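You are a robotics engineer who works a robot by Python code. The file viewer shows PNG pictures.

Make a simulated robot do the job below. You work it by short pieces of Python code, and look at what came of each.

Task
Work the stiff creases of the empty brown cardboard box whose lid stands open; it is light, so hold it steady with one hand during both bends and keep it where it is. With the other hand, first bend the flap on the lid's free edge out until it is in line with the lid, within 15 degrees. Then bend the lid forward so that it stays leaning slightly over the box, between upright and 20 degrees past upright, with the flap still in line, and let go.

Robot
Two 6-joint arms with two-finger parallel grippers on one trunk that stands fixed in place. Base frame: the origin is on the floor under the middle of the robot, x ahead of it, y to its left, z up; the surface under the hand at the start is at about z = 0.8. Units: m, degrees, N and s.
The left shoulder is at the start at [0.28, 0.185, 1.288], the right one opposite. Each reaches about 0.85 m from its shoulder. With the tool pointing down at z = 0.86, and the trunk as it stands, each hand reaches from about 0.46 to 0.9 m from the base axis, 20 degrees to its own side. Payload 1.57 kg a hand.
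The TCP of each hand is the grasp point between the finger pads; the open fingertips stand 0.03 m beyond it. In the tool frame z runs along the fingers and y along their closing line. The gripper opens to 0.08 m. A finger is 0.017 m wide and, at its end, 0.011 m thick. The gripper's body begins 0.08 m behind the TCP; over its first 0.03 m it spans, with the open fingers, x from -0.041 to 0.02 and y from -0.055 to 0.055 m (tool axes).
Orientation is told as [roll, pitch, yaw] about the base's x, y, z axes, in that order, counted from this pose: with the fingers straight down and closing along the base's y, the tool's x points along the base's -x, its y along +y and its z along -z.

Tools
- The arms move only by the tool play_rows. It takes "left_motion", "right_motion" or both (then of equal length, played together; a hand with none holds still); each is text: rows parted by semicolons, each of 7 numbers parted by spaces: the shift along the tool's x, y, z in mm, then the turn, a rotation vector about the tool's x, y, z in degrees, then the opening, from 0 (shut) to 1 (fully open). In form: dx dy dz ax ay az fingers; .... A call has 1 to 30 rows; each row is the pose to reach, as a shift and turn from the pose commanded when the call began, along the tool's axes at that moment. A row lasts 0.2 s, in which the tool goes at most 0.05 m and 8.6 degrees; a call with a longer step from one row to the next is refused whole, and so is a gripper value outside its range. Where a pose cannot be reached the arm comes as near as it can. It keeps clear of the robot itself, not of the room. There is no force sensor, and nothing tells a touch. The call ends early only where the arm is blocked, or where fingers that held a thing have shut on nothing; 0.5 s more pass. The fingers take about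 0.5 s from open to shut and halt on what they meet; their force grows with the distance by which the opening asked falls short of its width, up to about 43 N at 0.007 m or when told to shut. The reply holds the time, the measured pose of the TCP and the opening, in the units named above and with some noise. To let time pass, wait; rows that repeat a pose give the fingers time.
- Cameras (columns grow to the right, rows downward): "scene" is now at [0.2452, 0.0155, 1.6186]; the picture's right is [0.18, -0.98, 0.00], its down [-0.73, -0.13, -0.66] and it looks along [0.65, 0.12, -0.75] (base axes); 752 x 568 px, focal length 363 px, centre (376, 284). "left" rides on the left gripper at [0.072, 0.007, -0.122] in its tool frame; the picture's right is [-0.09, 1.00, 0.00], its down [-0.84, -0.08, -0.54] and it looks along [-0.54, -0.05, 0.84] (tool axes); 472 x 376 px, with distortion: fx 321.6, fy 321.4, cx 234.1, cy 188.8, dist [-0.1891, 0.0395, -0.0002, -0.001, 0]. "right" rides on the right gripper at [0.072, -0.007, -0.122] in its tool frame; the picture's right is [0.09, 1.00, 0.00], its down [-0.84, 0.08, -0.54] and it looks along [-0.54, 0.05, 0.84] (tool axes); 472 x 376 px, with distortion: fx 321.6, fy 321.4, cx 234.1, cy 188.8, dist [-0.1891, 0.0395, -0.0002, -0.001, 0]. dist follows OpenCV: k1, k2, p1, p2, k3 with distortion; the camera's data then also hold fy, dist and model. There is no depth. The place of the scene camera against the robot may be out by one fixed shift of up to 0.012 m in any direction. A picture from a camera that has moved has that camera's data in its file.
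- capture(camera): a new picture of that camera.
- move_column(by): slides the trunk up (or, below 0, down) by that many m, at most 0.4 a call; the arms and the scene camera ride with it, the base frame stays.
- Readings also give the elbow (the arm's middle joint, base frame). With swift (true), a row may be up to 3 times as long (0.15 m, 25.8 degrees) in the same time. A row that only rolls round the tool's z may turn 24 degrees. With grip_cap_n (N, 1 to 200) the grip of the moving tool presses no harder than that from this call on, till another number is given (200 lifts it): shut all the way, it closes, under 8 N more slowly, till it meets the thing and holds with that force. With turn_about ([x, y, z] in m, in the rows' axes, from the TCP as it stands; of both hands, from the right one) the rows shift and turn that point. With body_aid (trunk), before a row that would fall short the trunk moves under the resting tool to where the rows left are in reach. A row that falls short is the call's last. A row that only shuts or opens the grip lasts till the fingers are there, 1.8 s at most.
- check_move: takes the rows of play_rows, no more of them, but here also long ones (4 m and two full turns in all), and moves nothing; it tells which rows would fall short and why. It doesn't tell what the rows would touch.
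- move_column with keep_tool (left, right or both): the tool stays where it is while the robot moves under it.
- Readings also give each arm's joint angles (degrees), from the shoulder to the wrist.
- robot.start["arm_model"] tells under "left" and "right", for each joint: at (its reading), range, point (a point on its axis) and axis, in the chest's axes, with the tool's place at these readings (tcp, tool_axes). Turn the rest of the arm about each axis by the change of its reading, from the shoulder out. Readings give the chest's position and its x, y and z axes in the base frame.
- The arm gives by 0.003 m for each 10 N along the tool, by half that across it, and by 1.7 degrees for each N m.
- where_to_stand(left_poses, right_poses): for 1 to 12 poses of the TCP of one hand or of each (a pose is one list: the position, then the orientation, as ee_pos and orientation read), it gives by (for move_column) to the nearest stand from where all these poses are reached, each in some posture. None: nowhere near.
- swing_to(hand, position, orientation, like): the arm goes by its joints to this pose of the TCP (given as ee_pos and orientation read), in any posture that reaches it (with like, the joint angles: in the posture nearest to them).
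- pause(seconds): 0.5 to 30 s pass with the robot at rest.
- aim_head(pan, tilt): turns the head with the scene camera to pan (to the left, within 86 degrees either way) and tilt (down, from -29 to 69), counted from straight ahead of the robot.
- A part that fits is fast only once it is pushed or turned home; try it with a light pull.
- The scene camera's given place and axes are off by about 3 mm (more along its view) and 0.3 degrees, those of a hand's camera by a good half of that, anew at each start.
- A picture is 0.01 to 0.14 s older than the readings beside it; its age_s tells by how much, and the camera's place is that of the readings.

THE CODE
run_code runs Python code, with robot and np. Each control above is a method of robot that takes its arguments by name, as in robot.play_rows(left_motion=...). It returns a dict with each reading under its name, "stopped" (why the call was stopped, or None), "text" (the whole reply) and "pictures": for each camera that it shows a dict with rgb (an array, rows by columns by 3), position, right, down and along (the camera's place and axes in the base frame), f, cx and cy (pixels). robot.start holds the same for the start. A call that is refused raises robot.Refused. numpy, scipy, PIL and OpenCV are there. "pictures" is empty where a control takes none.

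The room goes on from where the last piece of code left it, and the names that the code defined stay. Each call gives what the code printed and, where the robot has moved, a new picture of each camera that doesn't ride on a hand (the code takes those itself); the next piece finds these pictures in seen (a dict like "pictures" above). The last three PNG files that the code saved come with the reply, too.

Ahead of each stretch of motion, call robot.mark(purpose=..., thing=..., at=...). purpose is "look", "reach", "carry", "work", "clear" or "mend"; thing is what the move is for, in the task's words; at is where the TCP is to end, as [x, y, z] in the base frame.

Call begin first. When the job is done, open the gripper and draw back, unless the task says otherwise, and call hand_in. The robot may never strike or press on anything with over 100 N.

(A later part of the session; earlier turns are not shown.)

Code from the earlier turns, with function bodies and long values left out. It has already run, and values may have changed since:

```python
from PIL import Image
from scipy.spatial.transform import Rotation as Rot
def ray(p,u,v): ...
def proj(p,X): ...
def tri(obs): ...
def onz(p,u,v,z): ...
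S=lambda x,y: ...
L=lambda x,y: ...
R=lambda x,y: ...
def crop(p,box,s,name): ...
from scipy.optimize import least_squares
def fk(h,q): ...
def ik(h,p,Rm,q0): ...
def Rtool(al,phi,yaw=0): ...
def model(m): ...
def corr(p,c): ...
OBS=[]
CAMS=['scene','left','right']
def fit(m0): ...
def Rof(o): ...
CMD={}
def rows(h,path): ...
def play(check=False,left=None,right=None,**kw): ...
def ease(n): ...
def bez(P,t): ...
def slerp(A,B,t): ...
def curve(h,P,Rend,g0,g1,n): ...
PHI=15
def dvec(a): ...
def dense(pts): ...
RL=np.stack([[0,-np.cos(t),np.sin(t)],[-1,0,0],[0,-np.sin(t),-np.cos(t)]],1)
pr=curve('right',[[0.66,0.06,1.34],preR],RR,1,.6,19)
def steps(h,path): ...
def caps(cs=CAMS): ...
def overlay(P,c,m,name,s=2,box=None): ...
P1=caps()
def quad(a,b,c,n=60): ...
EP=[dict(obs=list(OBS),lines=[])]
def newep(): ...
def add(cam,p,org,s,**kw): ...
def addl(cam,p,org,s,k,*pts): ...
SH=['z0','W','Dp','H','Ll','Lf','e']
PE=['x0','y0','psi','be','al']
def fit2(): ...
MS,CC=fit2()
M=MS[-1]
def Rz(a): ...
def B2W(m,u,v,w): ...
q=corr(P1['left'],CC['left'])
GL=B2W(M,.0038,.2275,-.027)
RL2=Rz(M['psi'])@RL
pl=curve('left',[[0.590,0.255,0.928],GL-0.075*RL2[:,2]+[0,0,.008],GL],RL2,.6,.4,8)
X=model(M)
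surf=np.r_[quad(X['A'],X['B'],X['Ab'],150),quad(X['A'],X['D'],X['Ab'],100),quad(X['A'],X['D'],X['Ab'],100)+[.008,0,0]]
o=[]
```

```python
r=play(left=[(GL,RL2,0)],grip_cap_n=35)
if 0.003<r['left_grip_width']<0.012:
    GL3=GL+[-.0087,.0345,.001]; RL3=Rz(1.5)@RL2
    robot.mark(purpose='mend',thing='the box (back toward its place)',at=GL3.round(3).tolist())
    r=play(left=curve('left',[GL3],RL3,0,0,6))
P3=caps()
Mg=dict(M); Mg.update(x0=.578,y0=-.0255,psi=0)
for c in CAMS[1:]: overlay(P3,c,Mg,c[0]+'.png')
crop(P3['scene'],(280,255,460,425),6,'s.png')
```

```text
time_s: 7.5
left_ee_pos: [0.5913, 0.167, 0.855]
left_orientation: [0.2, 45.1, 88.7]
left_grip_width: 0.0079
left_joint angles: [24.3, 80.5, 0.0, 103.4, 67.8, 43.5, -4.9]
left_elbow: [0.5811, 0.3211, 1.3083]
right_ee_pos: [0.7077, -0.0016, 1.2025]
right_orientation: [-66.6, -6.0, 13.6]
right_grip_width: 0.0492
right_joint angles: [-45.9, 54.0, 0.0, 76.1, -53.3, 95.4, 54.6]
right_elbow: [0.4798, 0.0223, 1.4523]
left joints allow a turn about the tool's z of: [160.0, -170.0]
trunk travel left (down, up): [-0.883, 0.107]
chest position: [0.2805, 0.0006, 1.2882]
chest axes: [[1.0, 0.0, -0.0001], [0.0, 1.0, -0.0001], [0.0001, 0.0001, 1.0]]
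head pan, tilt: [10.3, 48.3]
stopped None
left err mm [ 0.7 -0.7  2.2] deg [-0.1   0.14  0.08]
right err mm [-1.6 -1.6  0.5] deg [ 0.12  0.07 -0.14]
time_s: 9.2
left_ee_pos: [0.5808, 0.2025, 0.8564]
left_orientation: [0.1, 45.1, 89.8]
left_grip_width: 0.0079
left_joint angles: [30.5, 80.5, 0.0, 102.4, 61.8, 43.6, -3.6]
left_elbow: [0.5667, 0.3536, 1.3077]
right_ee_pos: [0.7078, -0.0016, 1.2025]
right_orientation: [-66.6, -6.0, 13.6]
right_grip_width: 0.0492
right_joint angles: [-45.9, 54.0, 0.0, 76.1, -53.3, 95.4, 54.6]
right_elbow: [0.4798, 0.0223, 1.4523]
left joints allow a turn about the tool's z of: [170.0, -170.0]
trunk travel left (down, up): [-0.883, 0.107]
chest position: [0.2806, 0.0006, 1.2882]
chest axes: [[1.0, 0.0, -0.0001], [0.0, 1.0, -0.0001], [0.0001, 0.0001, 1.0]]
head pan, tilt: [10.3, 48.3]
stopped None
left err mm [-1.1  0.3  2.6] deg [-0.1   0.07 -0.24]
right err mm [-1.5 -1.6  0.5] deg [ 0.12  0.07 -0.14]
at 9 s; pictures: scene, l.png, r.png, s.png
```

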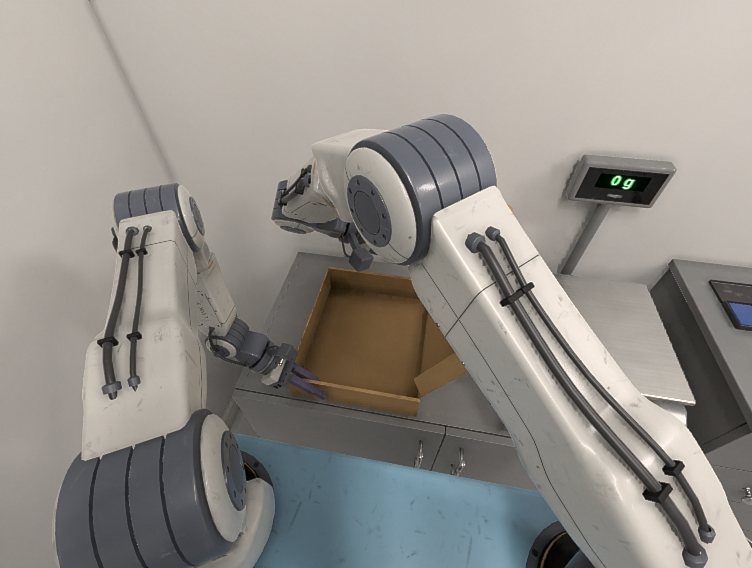

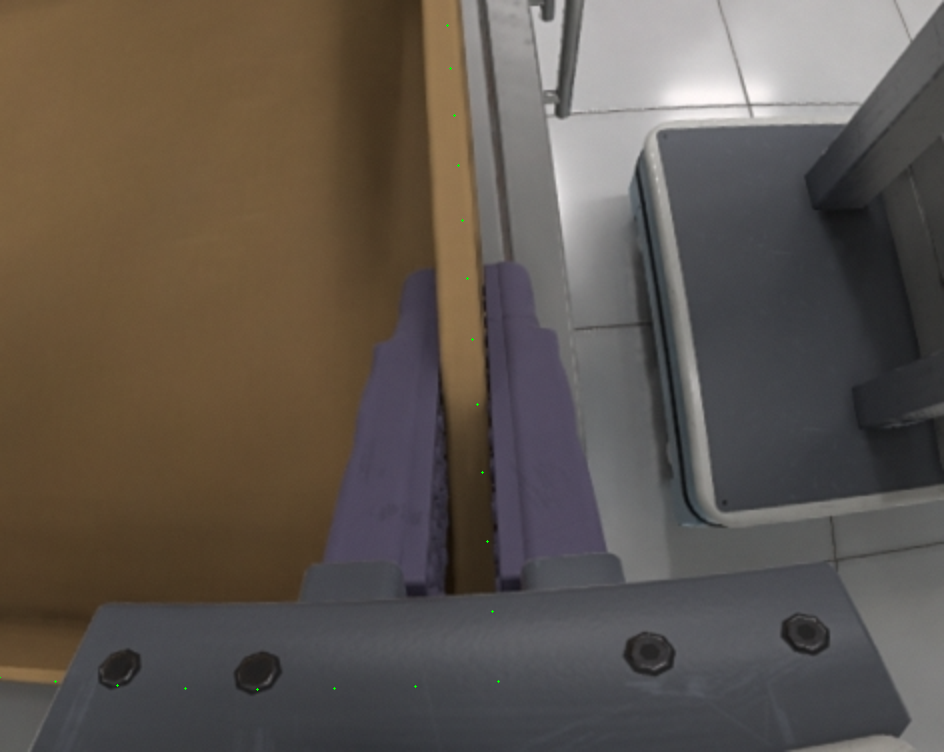

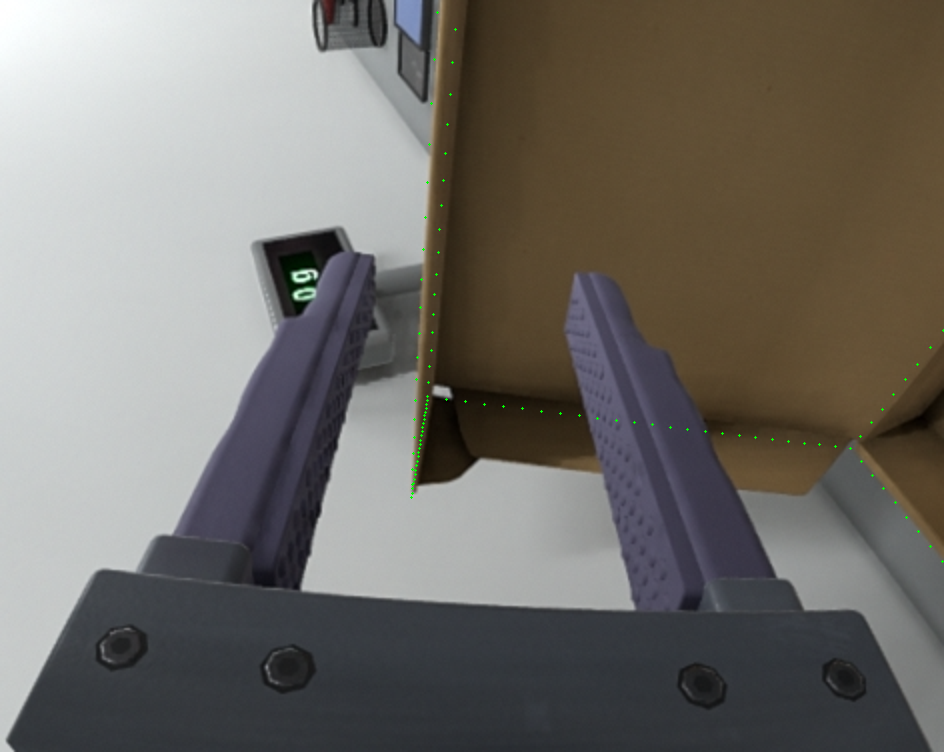

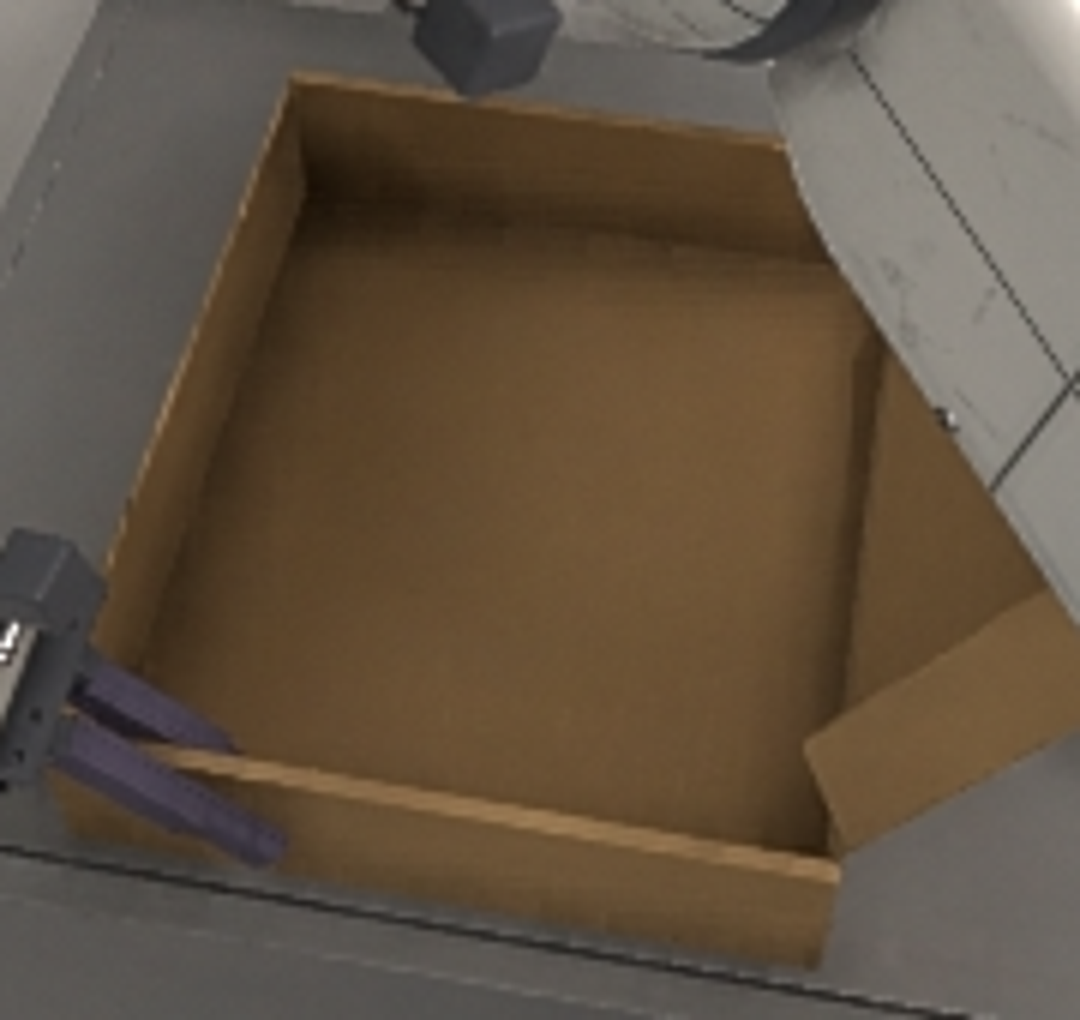

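```python
newep()
add('scene',P3['scene'],(280,255),6,B=(291,72),D=(839,882),Ab=(75,835),Db=(819,969))
addl('left',P3['left'],(0,0),2,'AD',(457,2),(478,240))
addl('left',P3['left'],(0,0),2,'AB',(2,678),(50,681))
add('right',P3['right'],(0,0),2,H=(412,495),C=(851,447))
addl('right',P3['right'],(0,0),2,'FH',(441,2),(430,150),(421,300))
addl('right',P3['right'],(0,0),2,'BC',(942,560))
MS,CC=fit2(); M=MS[-1]
cen=[B2W(m,m['W']/2,m['Dp']/2,0) for m in MS]; print('centres',cen,np.linalg.norm(cen[2]-cen[0]),np.linalg.norm(cen[2]-cen[1]))
print(model(M))
overlay(P3,'right',M,'r.png',5,(170,140,430,280))
```

```text
scene B [-0.15  0.  ]; scene D [ 0.2 -0.2]; scene Ab [-0.05 -0.05]; scene Db [ 0.3  -0.25]; right H [-0.05 -0.  ]; right C [ 0.3 -0.3]; left AD -0.1; left AD 0.2; left AB -0.1; left AB 0.2; right FH -0.4; right FH 0.2; right FH 0.4; right BC -0.7; 
['z0', 'W', 'Dp', 'H', 'Ll', 'Lf', 'e'] [0.8798 0.3484 0.2945 0.0779 0.2992 0.0771 0.001 ] [0.0011 0.0011 0.0008 0.001  0.0012 0.0006 0.0007]
[[ 0.0031  0.0053 -0.0004 -0.1334  0.27    0.0239]
 [ 0.0001  0.0004 -0.0038 -0.0534  0.0288  0.1881]
 [ 0.0001  0.0008 -0.0023  0.1895 -0.0207 -0.1426]]
['x0', 'y0', 'psi', 'be', 'al']
[[  0.5739   0.0021  -0.0089 114.082   23.8196]
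 [  0.5807  -0.0593  -1.5457 117.4001  27.2731]
 [  0.575   -0.0244  -0.1567 117.3941  27.0657]]
[[0.001  0.001  0.1219 0.1974 0.7149]
 [0.0011 0.0011 0.1399 0.2423 0.7909]
 [0.0011 0.001  0.1666 0.2628 0.8379]]
centres [array([0.7481, 0.1493, 0.8798]), array([0.7588, 0.0832, 0.8798]), array([0.7496, 0.1224, 0.8798])] 0.026973316551326877 0.04029830448605882
{'A': array([0.5758, 0.2701, 0.8798]), 'B': array([0.9242, 0.2691, 0.8798]), 'C': array([ 0.9234, -0.0253,  0.8798]), 'D': array([ 0.575 , -0.0244,  0.8798]), 'Ab': array([0.5758, 0.2701, 0.8019]), 'Db': array([ 0.575 , -0.0244,  0.8019]), 'Bb': array([0.9242, 0.2691, 0.8019]), 'E': array([ 0.5756, -0.162 ,  1.1454]), 'G': array([ 0.9221, -0.163 ,  1.1454]), 'F': array([ 0.5757, -0.0934,  1.1805]), 'H': array([ 0.9222, -0.0943,  1.1805])}
at 9 s; pictures: r.png
```

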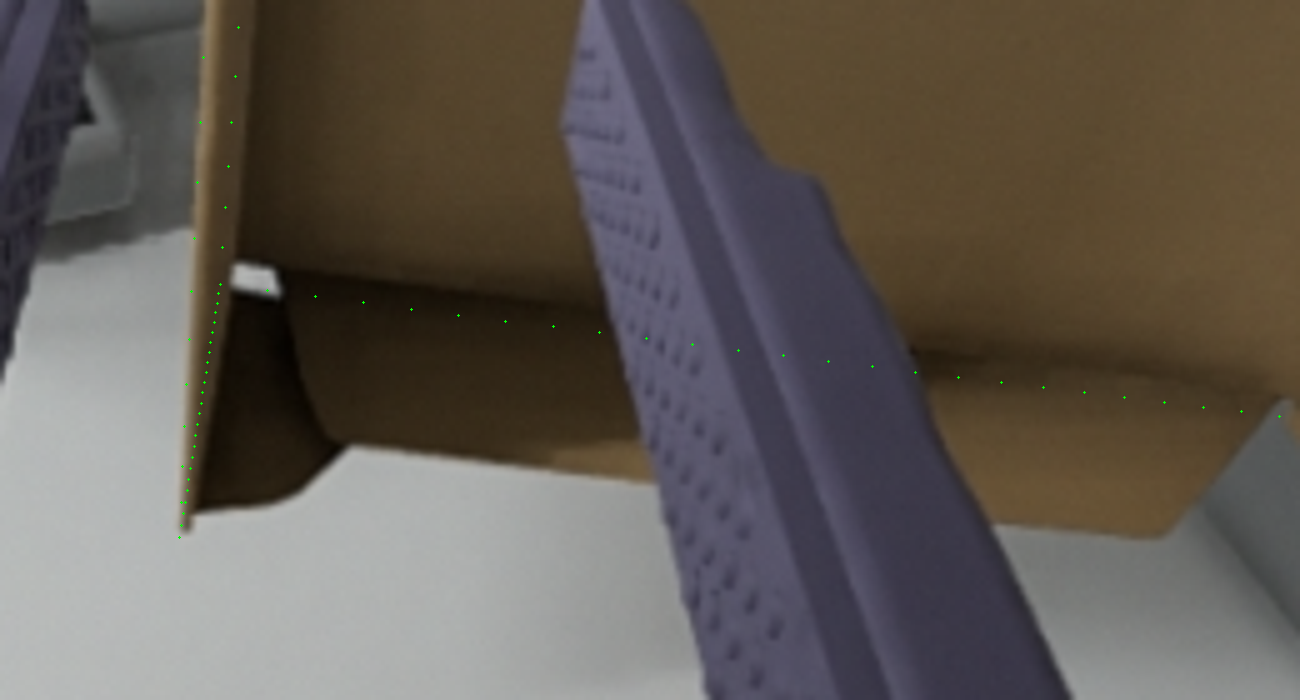

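```python
CR=np.array([0.735,-0.1613,1.1445]); PSI=M['psi']; AL0=27.3; SG=0.052
def flap_pose(al,s=SG,c=None): return ((CR if c is None else c)+s*(Rz(PSI)@dvec(al)), Rtool(al,PHI,PSI))
GR,RR=flap_pose(AL0)
pr=curve('right',[GR-0.06*RR[:,2],GR],RR,.6,.35,7)
print(steps('right',pr))
robot.mark(purpose='reach',thing="the flap on the lid's free edge",at=GR.round(3).tolist())
r=play(right=pr)
P4=caps()
overlay(P4,'right',M,'r.png')
```

```text
(np.float64(0.0261), np.float64(0.7))
time_s: 11.0
left_ee_pos: [0.5806, 0.2026, 0.8565]
left_orientation: [0.1, 45.1, 89.8]
left_grip_width: 0.0079
left_joint angles: [30.5, 80.5, 0.0, 102.4, 61.8, 43.6, -3.6]
left_elbow: [0.5667, 0.3536, 1.3077]
right_ee_pos: [0.736, -0.1168, 1.1686]
right_orientation: [-63.6, -6.7, 13.3]
right_grip_width: 0.0292
right_joint angles: [-33.3, 48.9, 0.0, 93.5, -61.0, 79.0, 60.8]
right_elbow: [0.5052, -0.0368, 1.4776]
right joints allow a turn about the tool's z of: [110.0, -230.0]
trunk travel left (down, up): [-0.883, 0.107]
chest position: [0.2805, 0.0006, 1.2882]
chest axes: [[1.0, 0.0, -0.0001], [0.0, 1.0, -0.0001], [0.0001, 0.0001, 1.0]]
head pan, tilt: [10.3, 48.3]
stopped None
left err mm [-1.3  0.4  2.7] deg [-0.1   0.07 -0.24]
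right err mm [ 0.9 -1.7  0.3] deg [-0.12  0.09  0.05]
at 11 s; pictures: scene, r.png
```

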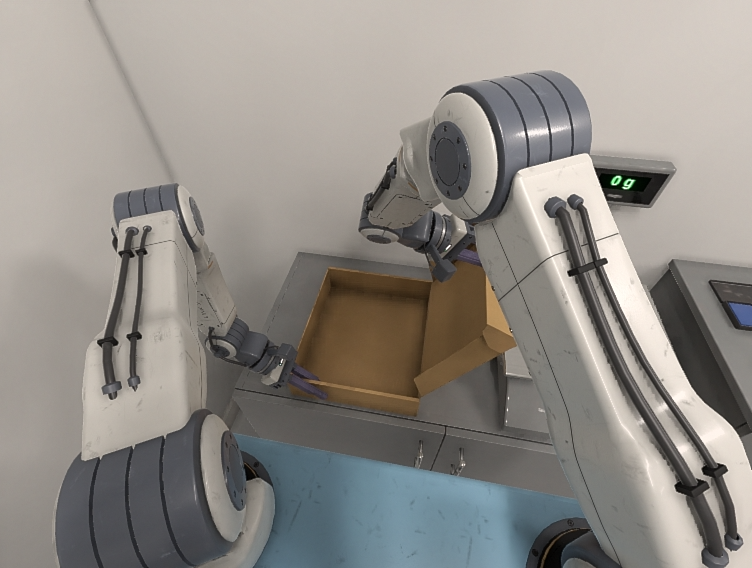

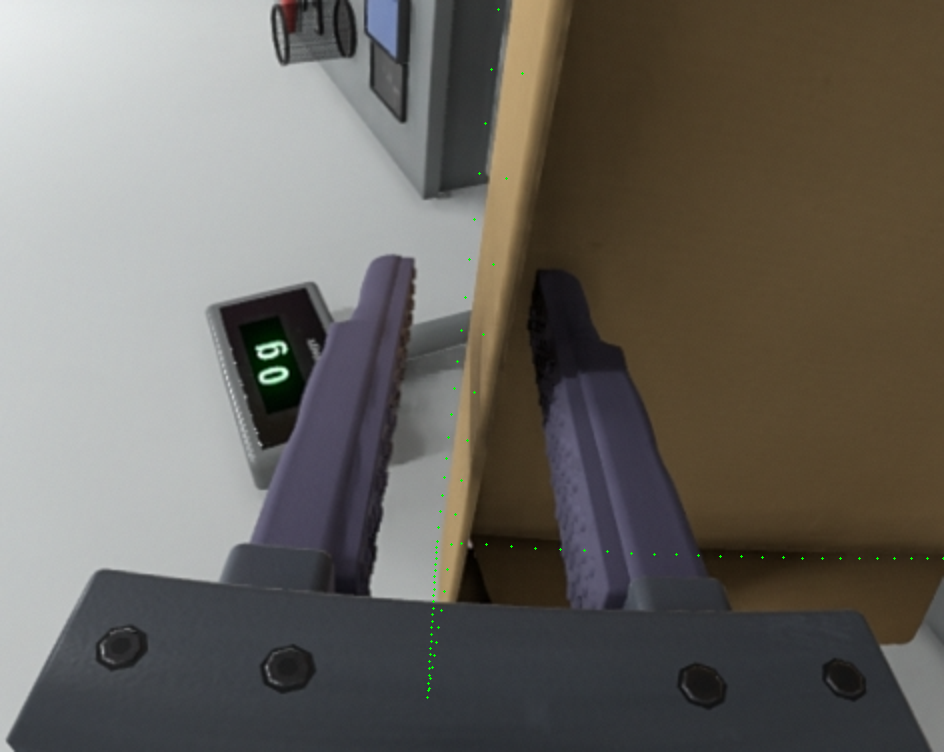

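```python
pt=np.array(r['right_ee_pos']); Rt=Rof(r['right_orientation'])
for q in (P4['right'],corr(P4['right'],CC['right'])):
    print('--')
    for x,y in [(510,2),(558,2),(490,180),(528,180),(470,340),(498,340),(443,560),(462,560)]:
        o,d=ray(q,x/2-.5,y/2-.5); dd=dvec(AL0); X_=o+d*((CR+0.076*dd-o)@dd)/(d@dd); print((Rt.T@(X_-pt)*1000).round(1),end=' ')
    print()
    for x,y in [(415,259),(537,270)]:
        o,d=ray(q,x/2-.5,y/2-.5); X_=o+d*((pt+.03*Rt[:,2]-o)@Rt[:,2])/(d@Rt[:,2]); print('tip',(Rt.T@(X_-pt)*1000).round(1))
print(Rt[:,1])
crop(P4['right'],(170,0,330,200),6,'r.png')
overlay(P4,'scene',M,'s.png',7,(400,290,530,420))
```

```text
--
[ 71.6  -2.5 -45.3] [ 72.2   2.7 -45.5] [ 49.6  -2.2 -39.4] [ 50.1   2.7 -39.6] [ 21.2  -2.2 -31.9] [ 21.7   2.3 -32. ] [-54.8  -2.  -11.7] [-54.1   2.9 -11.9] 
tip [  8.8 -14.9  30. ]
tip [ 8.7 16.4 30. ]
--
[ 72.5  -2.4 -45.5] [ 73.1   2.9 -45.7] [ 49.9  -2.1 -39.5] [ 50.4   2.9 -39.7] [ 20.8  -2.  -31.8] [ 21.4   2.6 -32. ] [-56.5  -1.7 -11.3] [-55.8   3.2 -11.5] 
tip [  9.  -15.1  30. ]
tip [ 8.9 16.6 30. ]
[-0.0006  0.4568 -0.8896]
at 11 s; pictures: r.png, s.png
```

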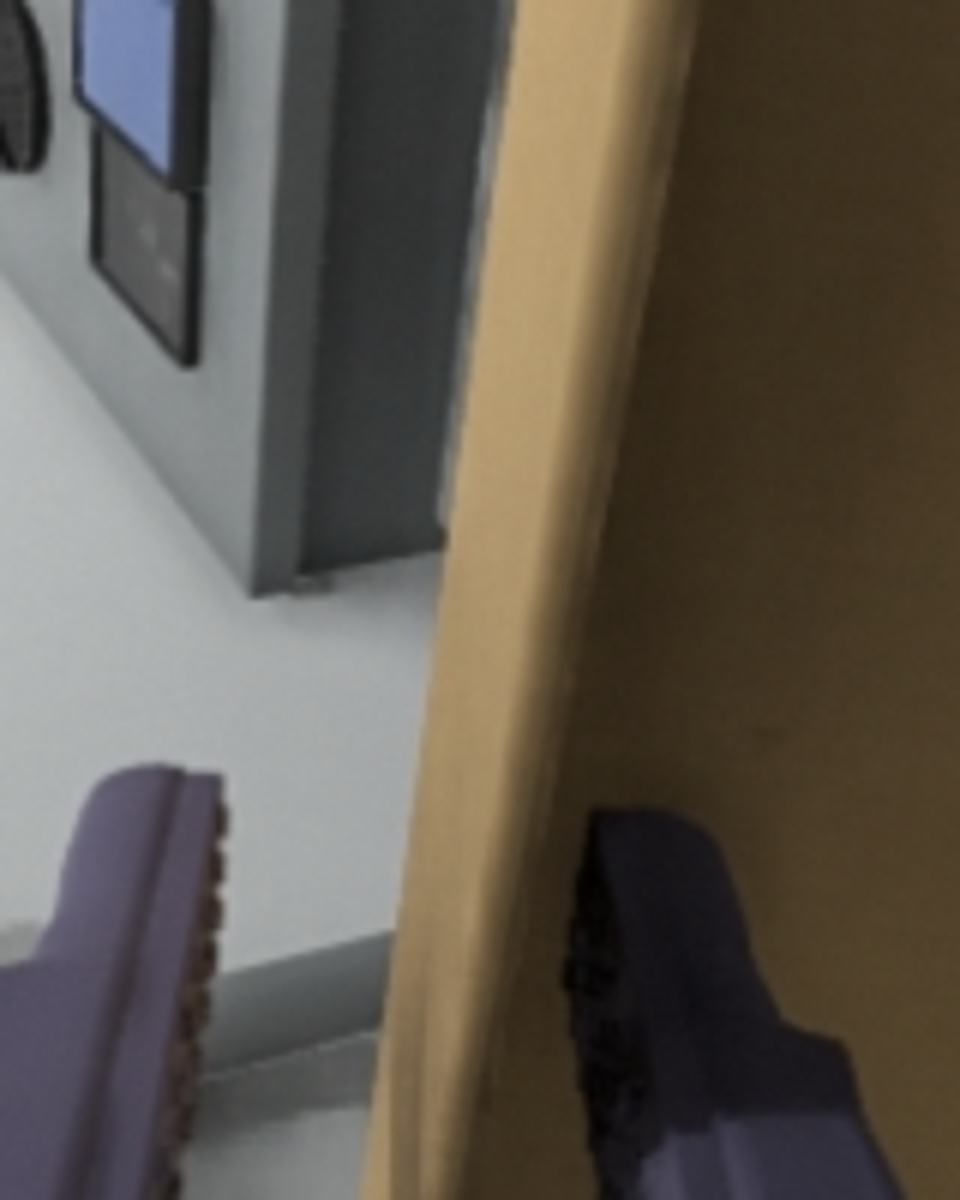

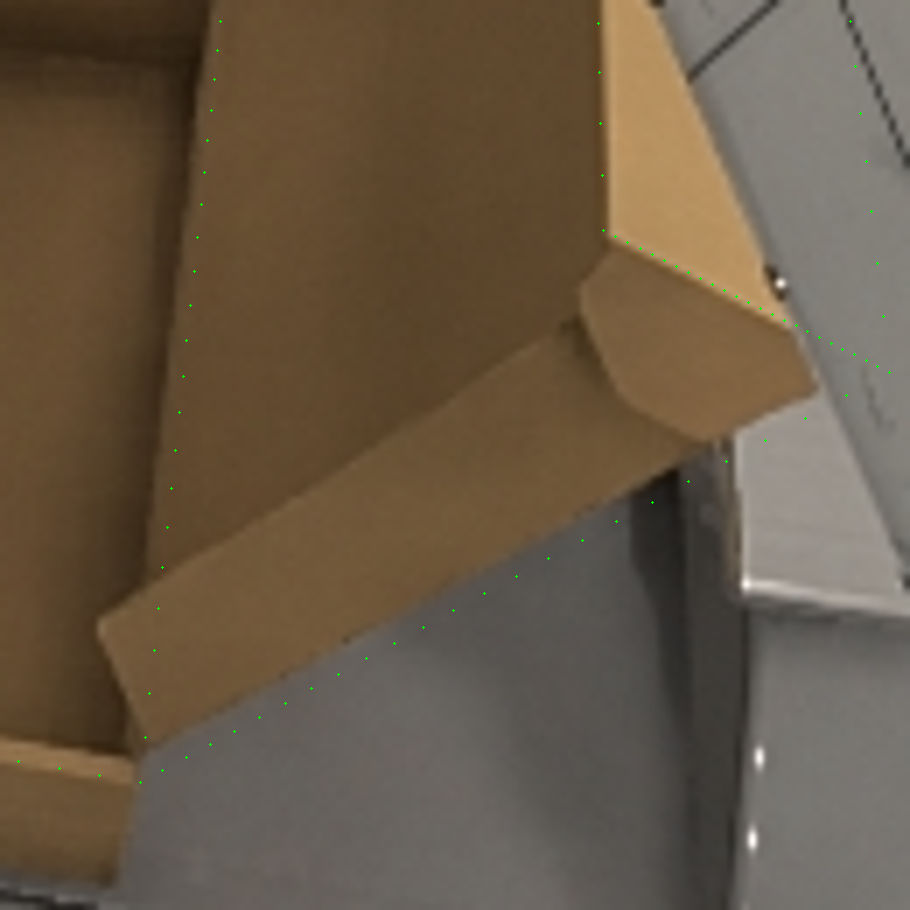

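```python
AL1=137.5
pr=[flap_pose(AL0+(AL1-AL0)*t)+(0,) for t in ease(24)]
print(steps('right',pr)); c=play(True,right=pr)
if 'every row' in c['text']:
    r=play(right=[(GR,RR,0)],grip_cap_n=20)
    if 0.0005<r['right_grip_width']<0.006:
        robot.mark(purpose='work',thing="the flap on the lid's free edge",at=pr[-1][0].round(3).tolist())
        r=play(right=pr)
P5=caps(); Mg=dict(M); Mg['al']=AL1
overlay(P5,'scene',Mg,'s.png',3,(270,130,640,440))
for c in CAMS[1:]: overlay(P5,c,Mg,c[0]+'.png')
```

```text
(np.float64(0.0062), np.float64(6.87))
every row is in reach
time_s: 13.0
left_ee_pos: [0.5808, 0.202, 0.8569]
left_orientation: [0.1, 45.5, 89.8]
left_grip_width: 0.0079
left_joint angles: [30.6, 80.6, 0.0, 102.2, 61.6, 44.1, -3.5]
left_elbow: [0.5667, 0.3536, 1.3077]
right_ee_pos: [0.7352, -0.1164, 1.1678]
right_orientation: [-63.0, -7.0, 13.1]
right_grip_width: 0.0019
right_joint angles: [-33.3, 48.6, 0.0, 93.9, -60.8, 78.3, 61.2]
right_elbow: [0.5047, -0.0386, 1.4785]
right joints allow a turn about the tool's z of: [110.0, -230.0]
trunk travel left (down, up): [-0.883, 0.107]
chest position: [0.2806, 0.0006, 1.2882]
chest axes: [[1.0, 0.0, -0.0001], [0.0, 1.0, -0.0001], [0.0001, 0.0001, 1.0]]
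head pan, tilt: [10.3, 48.3]
stopped None
left err mm [-1.1 -0.2  3.1] deg [-0.5   0.07 -0.24]
right err mm [ 0.1 -1.3 -0.5] deg [ 0.53 -0.06 -0.08]
time_s: 18.5
left_ee_pos: [0.5815, 0.2052, 0.8561]
left_orientation: [-0.5, 45.6, 89.9]
left_grip_width: 0.0079
left_joint angles: [31.1, 80.7, 0.0, 102.4, 62.2, 44.1, -4.3]
left_elbow: [0.5617, 0.3554, 1.3054]
right_ee_pos: [0.7348, -0.2027, 1.182]
right_orientation: [46.5, -10.6, -11.3]
right_grip_width: 0.0025
right_joint angles: [23.4, 35.2, 0.0, 105.1, 58.3, 59.8, -57.0]
right_elbow: [0.4796, -0.2722, 1.5342]
right joints allow a turn about the tool's z of: [230.0, -110.0]
trunk travel left (down, up): [-0.883, 0.107]
chest position: [0.2806, 0.0005, 1.2882]
chest axes: [[1.0, 0.0, -0.0001], [0.0, 1.0, 0.0], [0.0001, 0.0, 1.0]]
head pan, tilt: [10.3, 48.3]
stopped None
left err mm [-0.4  3.   2.3] deg [-0.6  -0.35  0.28]
right err mm [-0.1 -3.1  2.4] deg [-2.02 -0.14 -0.32]
at 19 s; pictures: scene, s.png, l.png, r.png
```

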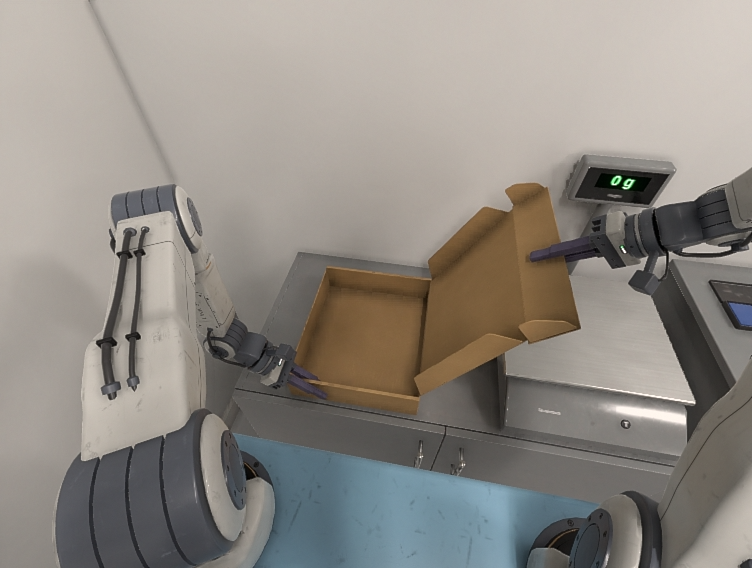

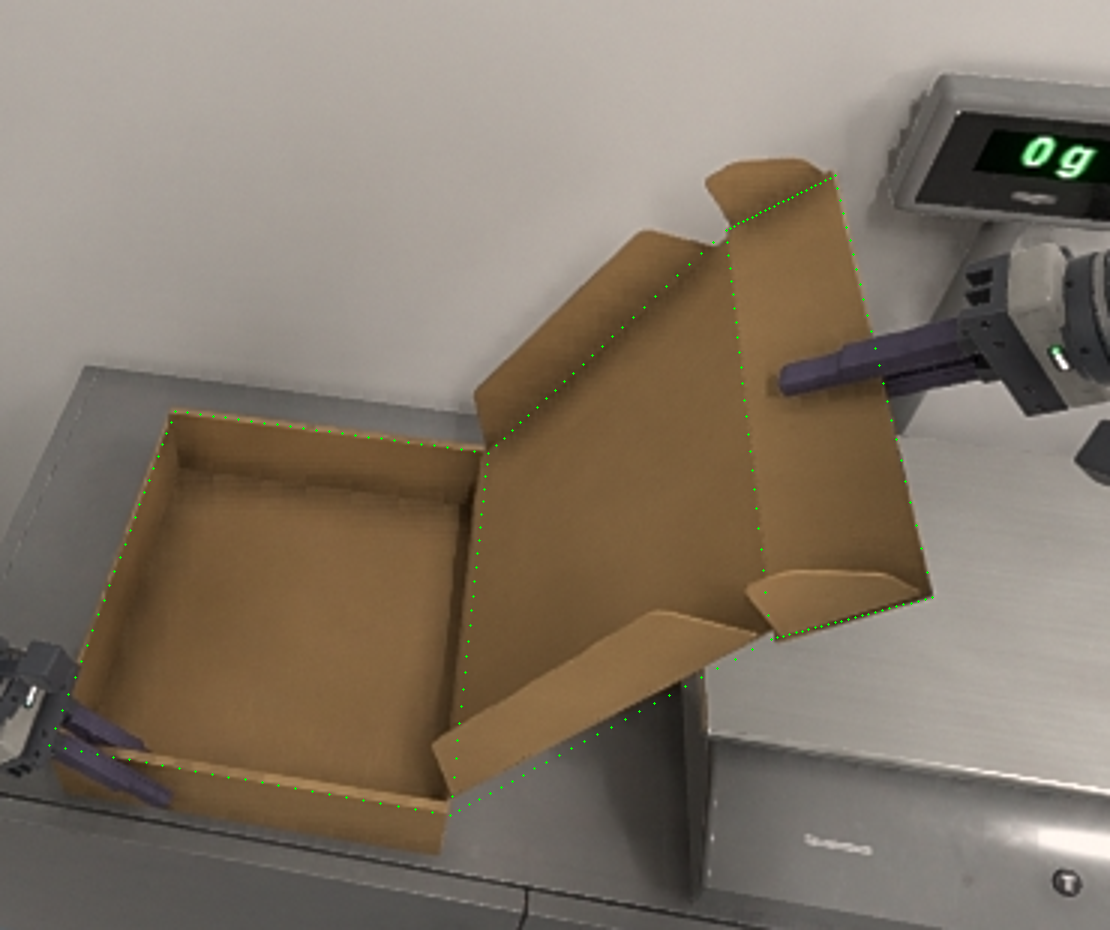

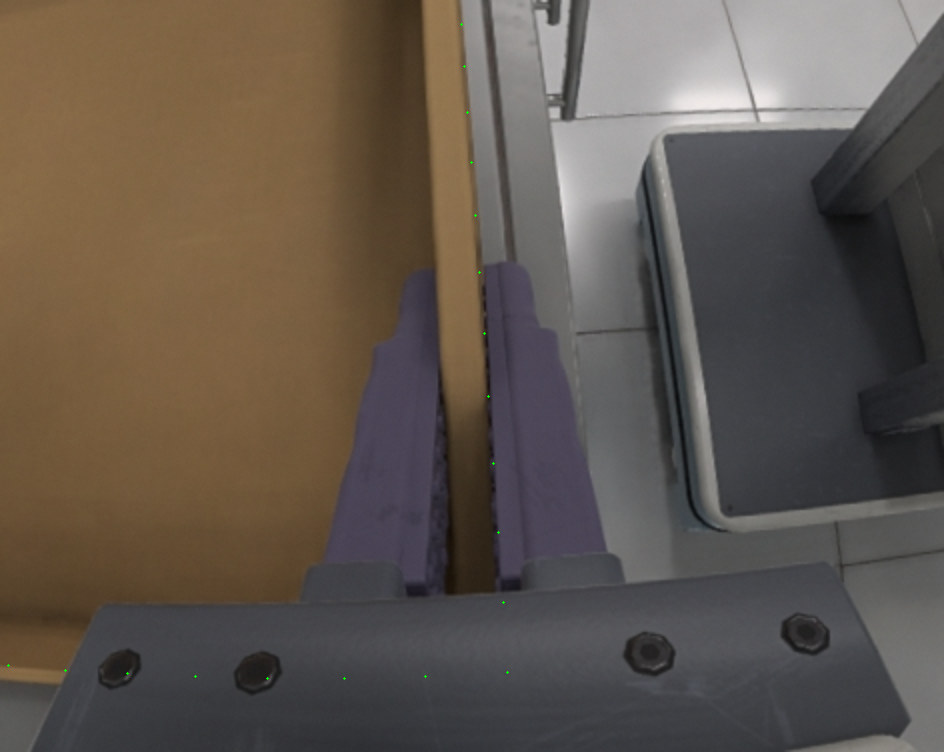

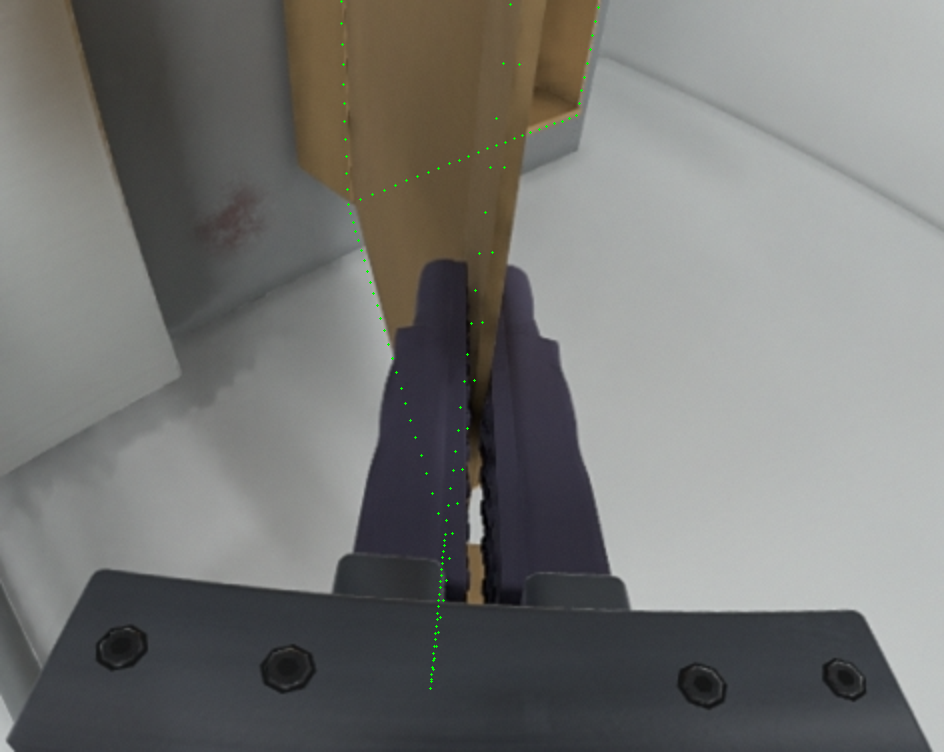

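```python
p_,R_=CMD['right']
r=play(right=[(p_,R_,g) for g in (.2,.5,.8,1)])
P6=caps()
crop(P6['scene'],(480,160,620,360),6,'s.png')
crop(P6['right'],(0,0,472,376),2,'r.png')
crop(P6['scene'],(280,255,460,425),6,'l.png')
```

```text
time_s: 20.3
left_ee_pos: [0.5817, 0.2039, 0.8544]
left_orientation: [-0.1, 45.1, 89.9]
left_grip_width: 0.0079
left_joint angles: [30.6, 80.5, 0.0, 102.5, 62.1, 43.6, -3.8]
left_elbow: [0.5631, 0.3541, 1.31]
right_ee_pos: [0.7353, -0.2018, 1.1799]
right_orientation: [48.5, -10.1, -11.2]
right_grip_width: 0.0795
right_joint angles: [24.0, 36.3, 0.0, 104.7, 59.2, 61.7, -58.0]
right_elbow: [0.4831, -0.2773, 1.5339]
right joints allow a turn about the tool's z of: [230.0, -110.0]
trunk travel left (down, up): [-0.883, 0.107]
chest position: [0.2805, 0.0005, 1.2882]
chest axes: [[1.0, 0.0, -0.0001], [0.0, 1.0, 0.0], [0.0001, 0.0, 1.0]]
head pan, tilt: [10.3, 48.3]
stopped None
left err mm [-0.2  1.7  0.6] deg [-0.1  -0.07 -0.  ]
right err mm [ 0.4 -2.2  0.3] deg [ 0.01 -0.03  0.13]
at 20 s; pictures: scene, s.png, r.png, l.png
```

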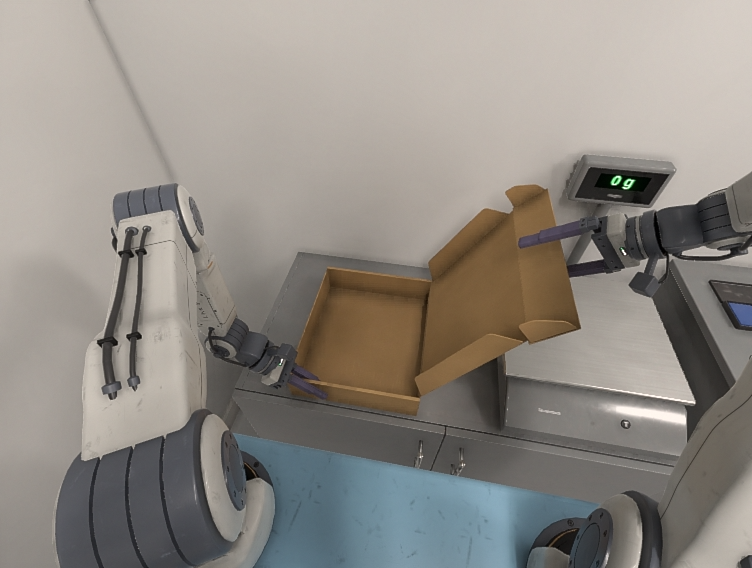

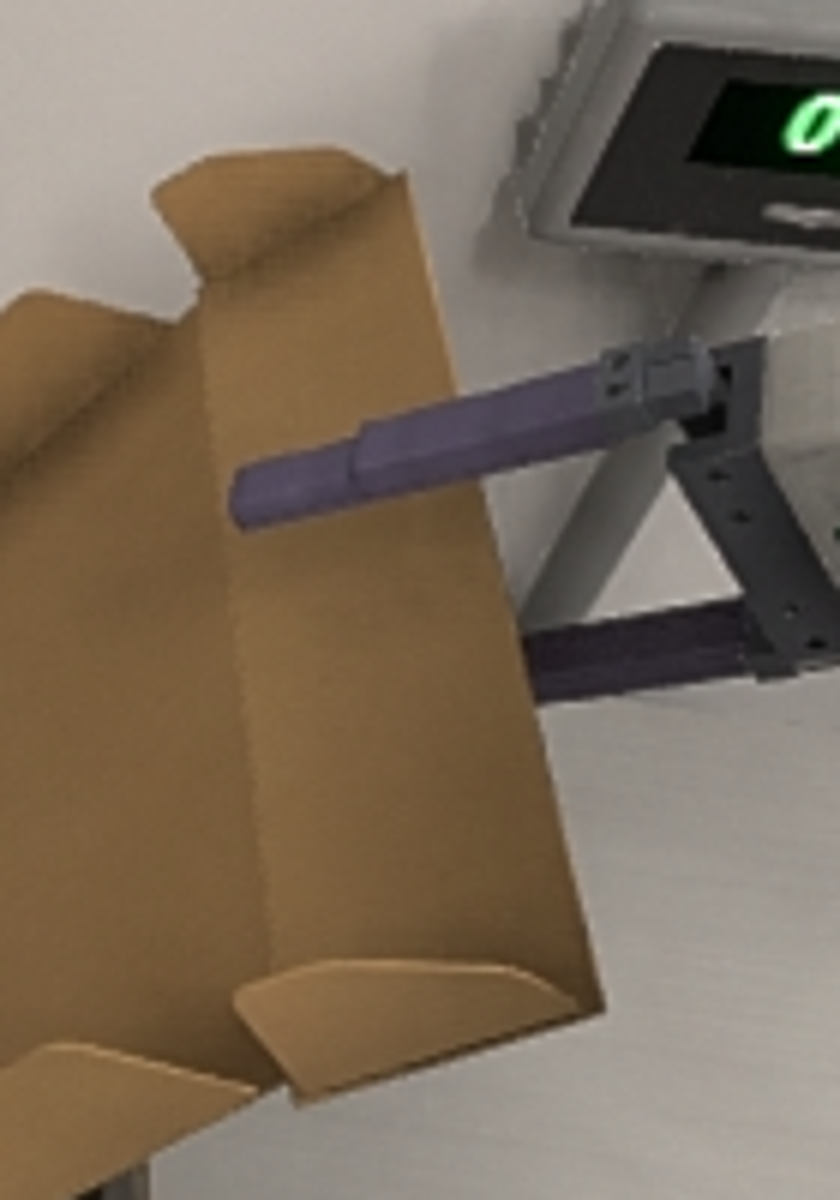

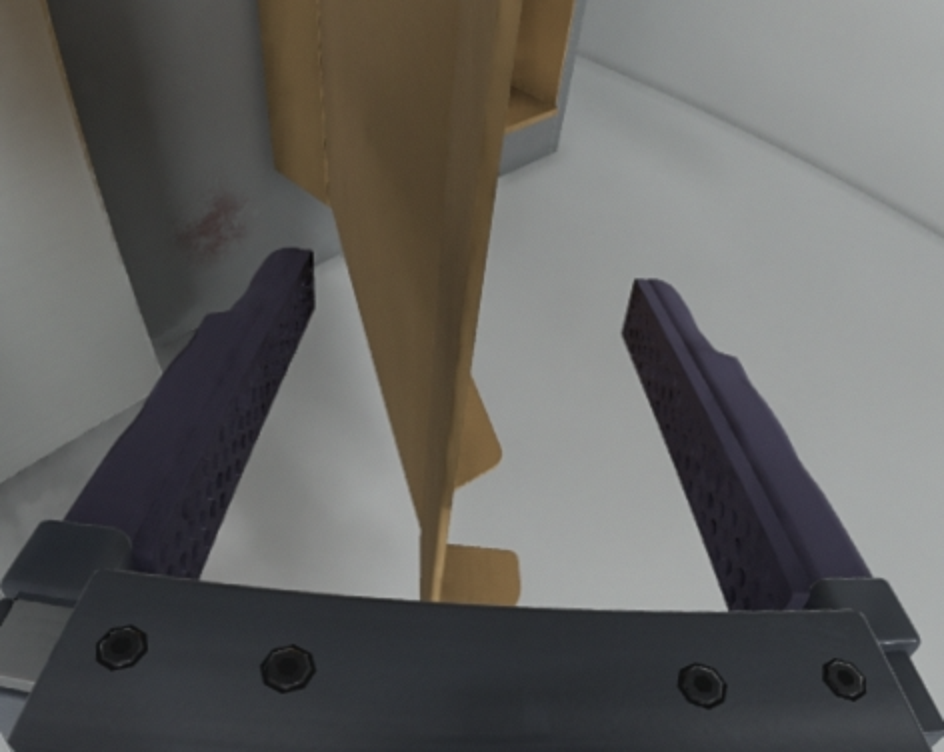

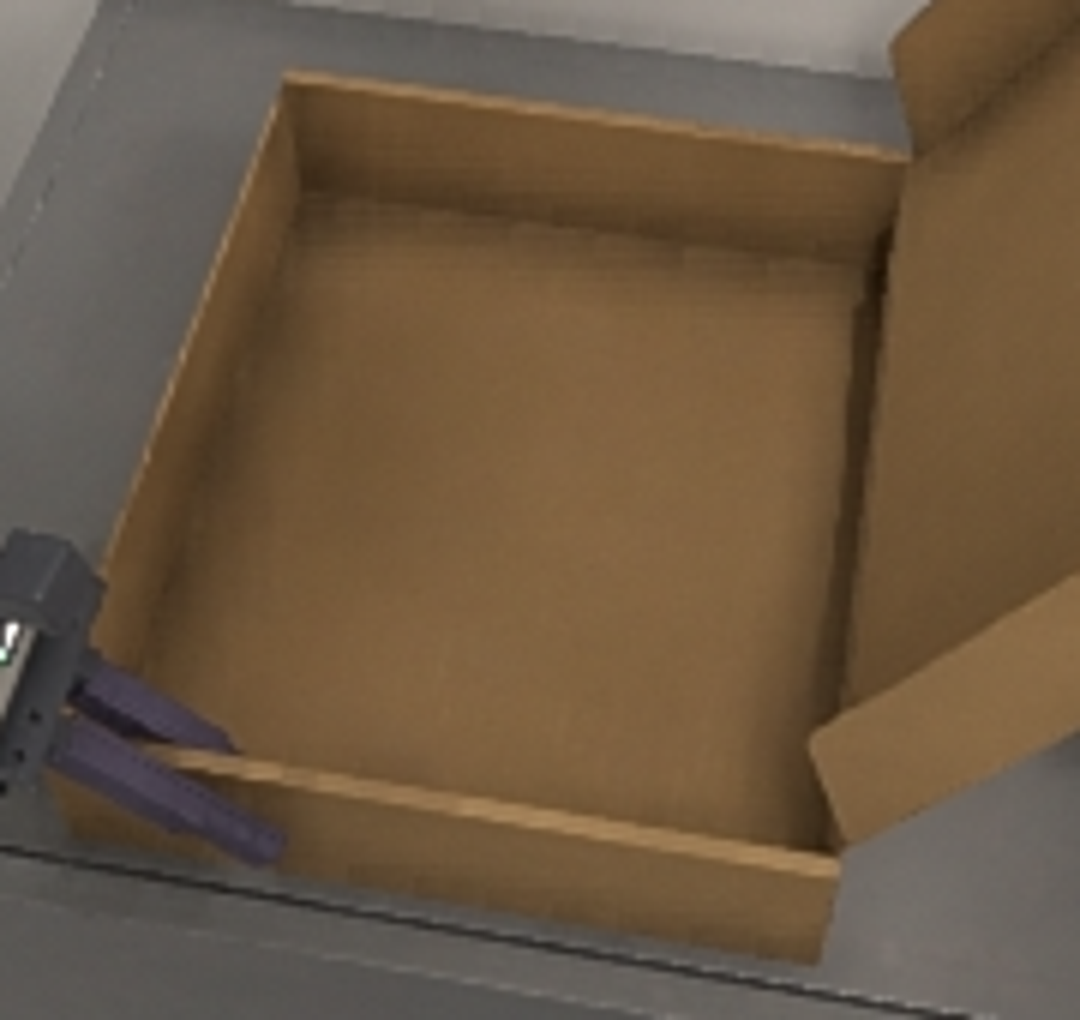

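```python
newep()
add('scene',P6['scene'],(280,255),6,B=(286,70),D=(839,878),Ab=(72,835),Db=(818,965),C=(912,153))
add('scene',P6['scene'],(480,160),6,H=(407,170),F=(606,1012),E=(296,1108),G=(199,291))
addl('right',P6['right'],(0,0),2,'FH',(503,2),(473,250),(434,590))
addl('right',P6['right'],(0,0),2,'CD',(319,2),(324,150))
add('right',P6['right'],(0,0),2,B=(557,115),G=(420,535))
M0=dict(M)
def fit_last(m0,keys=PE):
    ep=EP[-1]
    def f(x):
        m=dict(m0); m.update(zip(keys,x)); P=model(m); r=[]
        for cam,p,k,uv in ep['obs']: r+=list(proj(corr(p,CC[cam]),P[k])[0]-uv)
        for cam,p,k,uv in ep['lines']:
            o,d=ray(corr(p,CC[cam]),*uv); n=np.cross(P[k[0]]-o,P[k[1]]-o); dist=np.linalg.norm(n)/np.linalg.norm(P[k[0]]-P[k[1]])
            r.append(d@n/np.linalg.norm(n)*p['f']*min(1,dist/.4))
        return np.array(r)
    s=least_squares(f,[m0[k] for k in keys],x_scale='jac'); print(dict(zip(keys,s.x.round(4).tolist())),'sd',.6*np.sqrt(np.diag(np.linalg.inv(s.jac.T@s.jac)))); print(s.fun.round(1))
    m=dict(m0); m.update(zip(keys,s.x)); return m
Mg=dict(M); Mg['al']=136
M6=fit_last(Mg); print(model(M6))
```

```text
{'x0': 0.5749, 'y0': -0.0226, 'psi': -0.04, 'be': 119.018, 'al': 134.0299} sd [0.0005 0.0005 0.0903 0.1291 0.5181]
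[-0.2  0.4 -0.6  0.4 -0.3  0.1 -0.3  0.3 -0.1  0.4  1.3  0.6  1.6  0.8
  0.7  0.3  0.7  0.   0.3  0.8  1.9  3.5  0.9  0.8  0.3 -1.7 -2.3]
{'A': array([0.5751, 0.2718, 0.8798]), 'B': array([0.9235, 0.2716, 0.8798]), 'C': array([ 0.9233, -0.0229,  0.8798]), 'D': array([ 0.5749, -0.0226,  0.8798]), 'Ab': array([0.5751, 0.2718, 0.8019]), 'Db': array([ 0.5749, -0.0226,  0.8019]), 'Bb': array([0.9235, 0.2716, 0.8019]), 'E': array([ 0.5758, -0.1678,  1.1414]), 'G': array([ 0.9223, -0.168 ,  1.1414]), 'F': array([ 0.5757, -0.2213,  1.1968]), 'H': array([ 0.9222, -0.2216,  1.1968])}
at 20 s; pictures: none, as the robot has not moved
```

```python
M6=fit_last(M6,PE+['Ll','Lf']); X=model(M6); print(X)
CR2=X['E']+(X['G']-X['E'])*(0.735-X['E'][0])/(X['G'][0]-X['E'][0]); print(CR2)
p_,R_=CMD['right']; off=np.array(r['right_ee_pos'])-p_; print('off',off)
ax=Rz(PSI)@[1.,0,0]
def about(c,ang,pose):
    Q=Rot.from_rotvec(ax*np.radians(ang)).as_matrix(); return (c+Q@(pose[0]-c),Q@pose[1])
AL2=118.0
pr=[about(CR2-off*.5,(AL2-AL1)*t,(p_,R_))+(0,) for t in ease(7)]
robot.mark(purpose='work',thing="the flap on the lid's free edge",at=pr[-1][0].round(3).tolist())
r=play(right=[(p_,R_,0)]+pr,grip_cap_n=14)
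P7=caps(); Mg=dict(M6); Mg['al']=Mg['be']
overlay(P7,'scene',Mg,'l.png',3,(270,130,640,440))
crop(P7['scene'],(480,150,620,350),6,'s.png')
overlay(P7,'right',Mg,'r.png')
```

```text
{'x0': 0.5763, 'y0': -0.0251, 'psi': 0.1872, 'be': 118.9574, 'al': 132.7501, 'Ll': 0.2944, 'Lf': 0.0784} sd [0.0005 0.0006 0.0955 0.1324 0.5355 0.0006 0.0008]
[ 0.2  0.4  0.6 -0.1  0.7  0.2  0.9 -0.1  0.3  0.1 -0.2  0.6  0.3  0.2
 -0.3  0.6 -0.6  0.9 -0.   1.   0.2  0.9  0.2  0.2  0.1 -0.7 -1.6]
{'A': array([0.5754, 0.2694, 0.8798]), 'B': array([0.9238, 0.2705, 0.8798]), 'C': array([ 0.9248, -0.0239,  0.8798]), 'D': array([ 0.5763, -0.0251,  0.8798]), 'Ab': array([0.5754, 0.2694, 0.8019]), 'Db': array([ 0.5763, -0.0251,  0.8019]), 'Bb': array([0.9238, 0.2705, 0.8019]), 'E': array([ 0.5778, -0.1676,  1.1374]), 'G': array([ 0.9243, -0.1665,  1.1374]), 'F': array([ 0.5779, -0.2209,  1.195 ]), 'H': array([ 0.9244, -0.2197,  1.195 ])}
[ 0.735  -0.1671  1.1374]
off [ 0.0004 -0.0022  0.0003]
time_s: 27.2
left_ee_pos: [0.5816, 0.204, 0.8544]
left_orientation: [-0.1, 45.1, 89.8]
left_grip_width: 0.0079
left_joint angles: [30.6, 80.6, 0.0, 102.4, 62.0, 43.6, -3.7]
left_elbow: [0.5631, 0.3541, 1.31]
right_ee_pos: [0.7354, -0.1849, 1.192]
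right_orientation: [28.9, -13.3, -7.4]
right_grip_width: 0.0024
right_joint angles: [14.4, 26.6, 0.0, 108.6, 45.2, 45.1, -43.3]
right_elbow: [0.4531, -0.2306, 1.566]
right joints allow a turn about the tool's z of: [210.0, -130.0]
trunk travel left (down, up): [-0.883, 0.107]
chest position: [0.2803, 0.0004, 1.2883]
chest axes: [[1.0, -0.0001, 0.0001], [0.0001, 1.0, 0.0], [-0.0001, 0.0, 1.0]]
head pan, tilt: [10.3, 48.3]
stopped None
left err mm [-0.3  1.8  0.6] deg [-0.1  -0.07 -0.1 ]
right err mm [ 0.5 -1.3  3.6] deg [ 0.05 -0.1  -0.06]
at 27 s; pictures: scene, l.png, s.png, r.png
```

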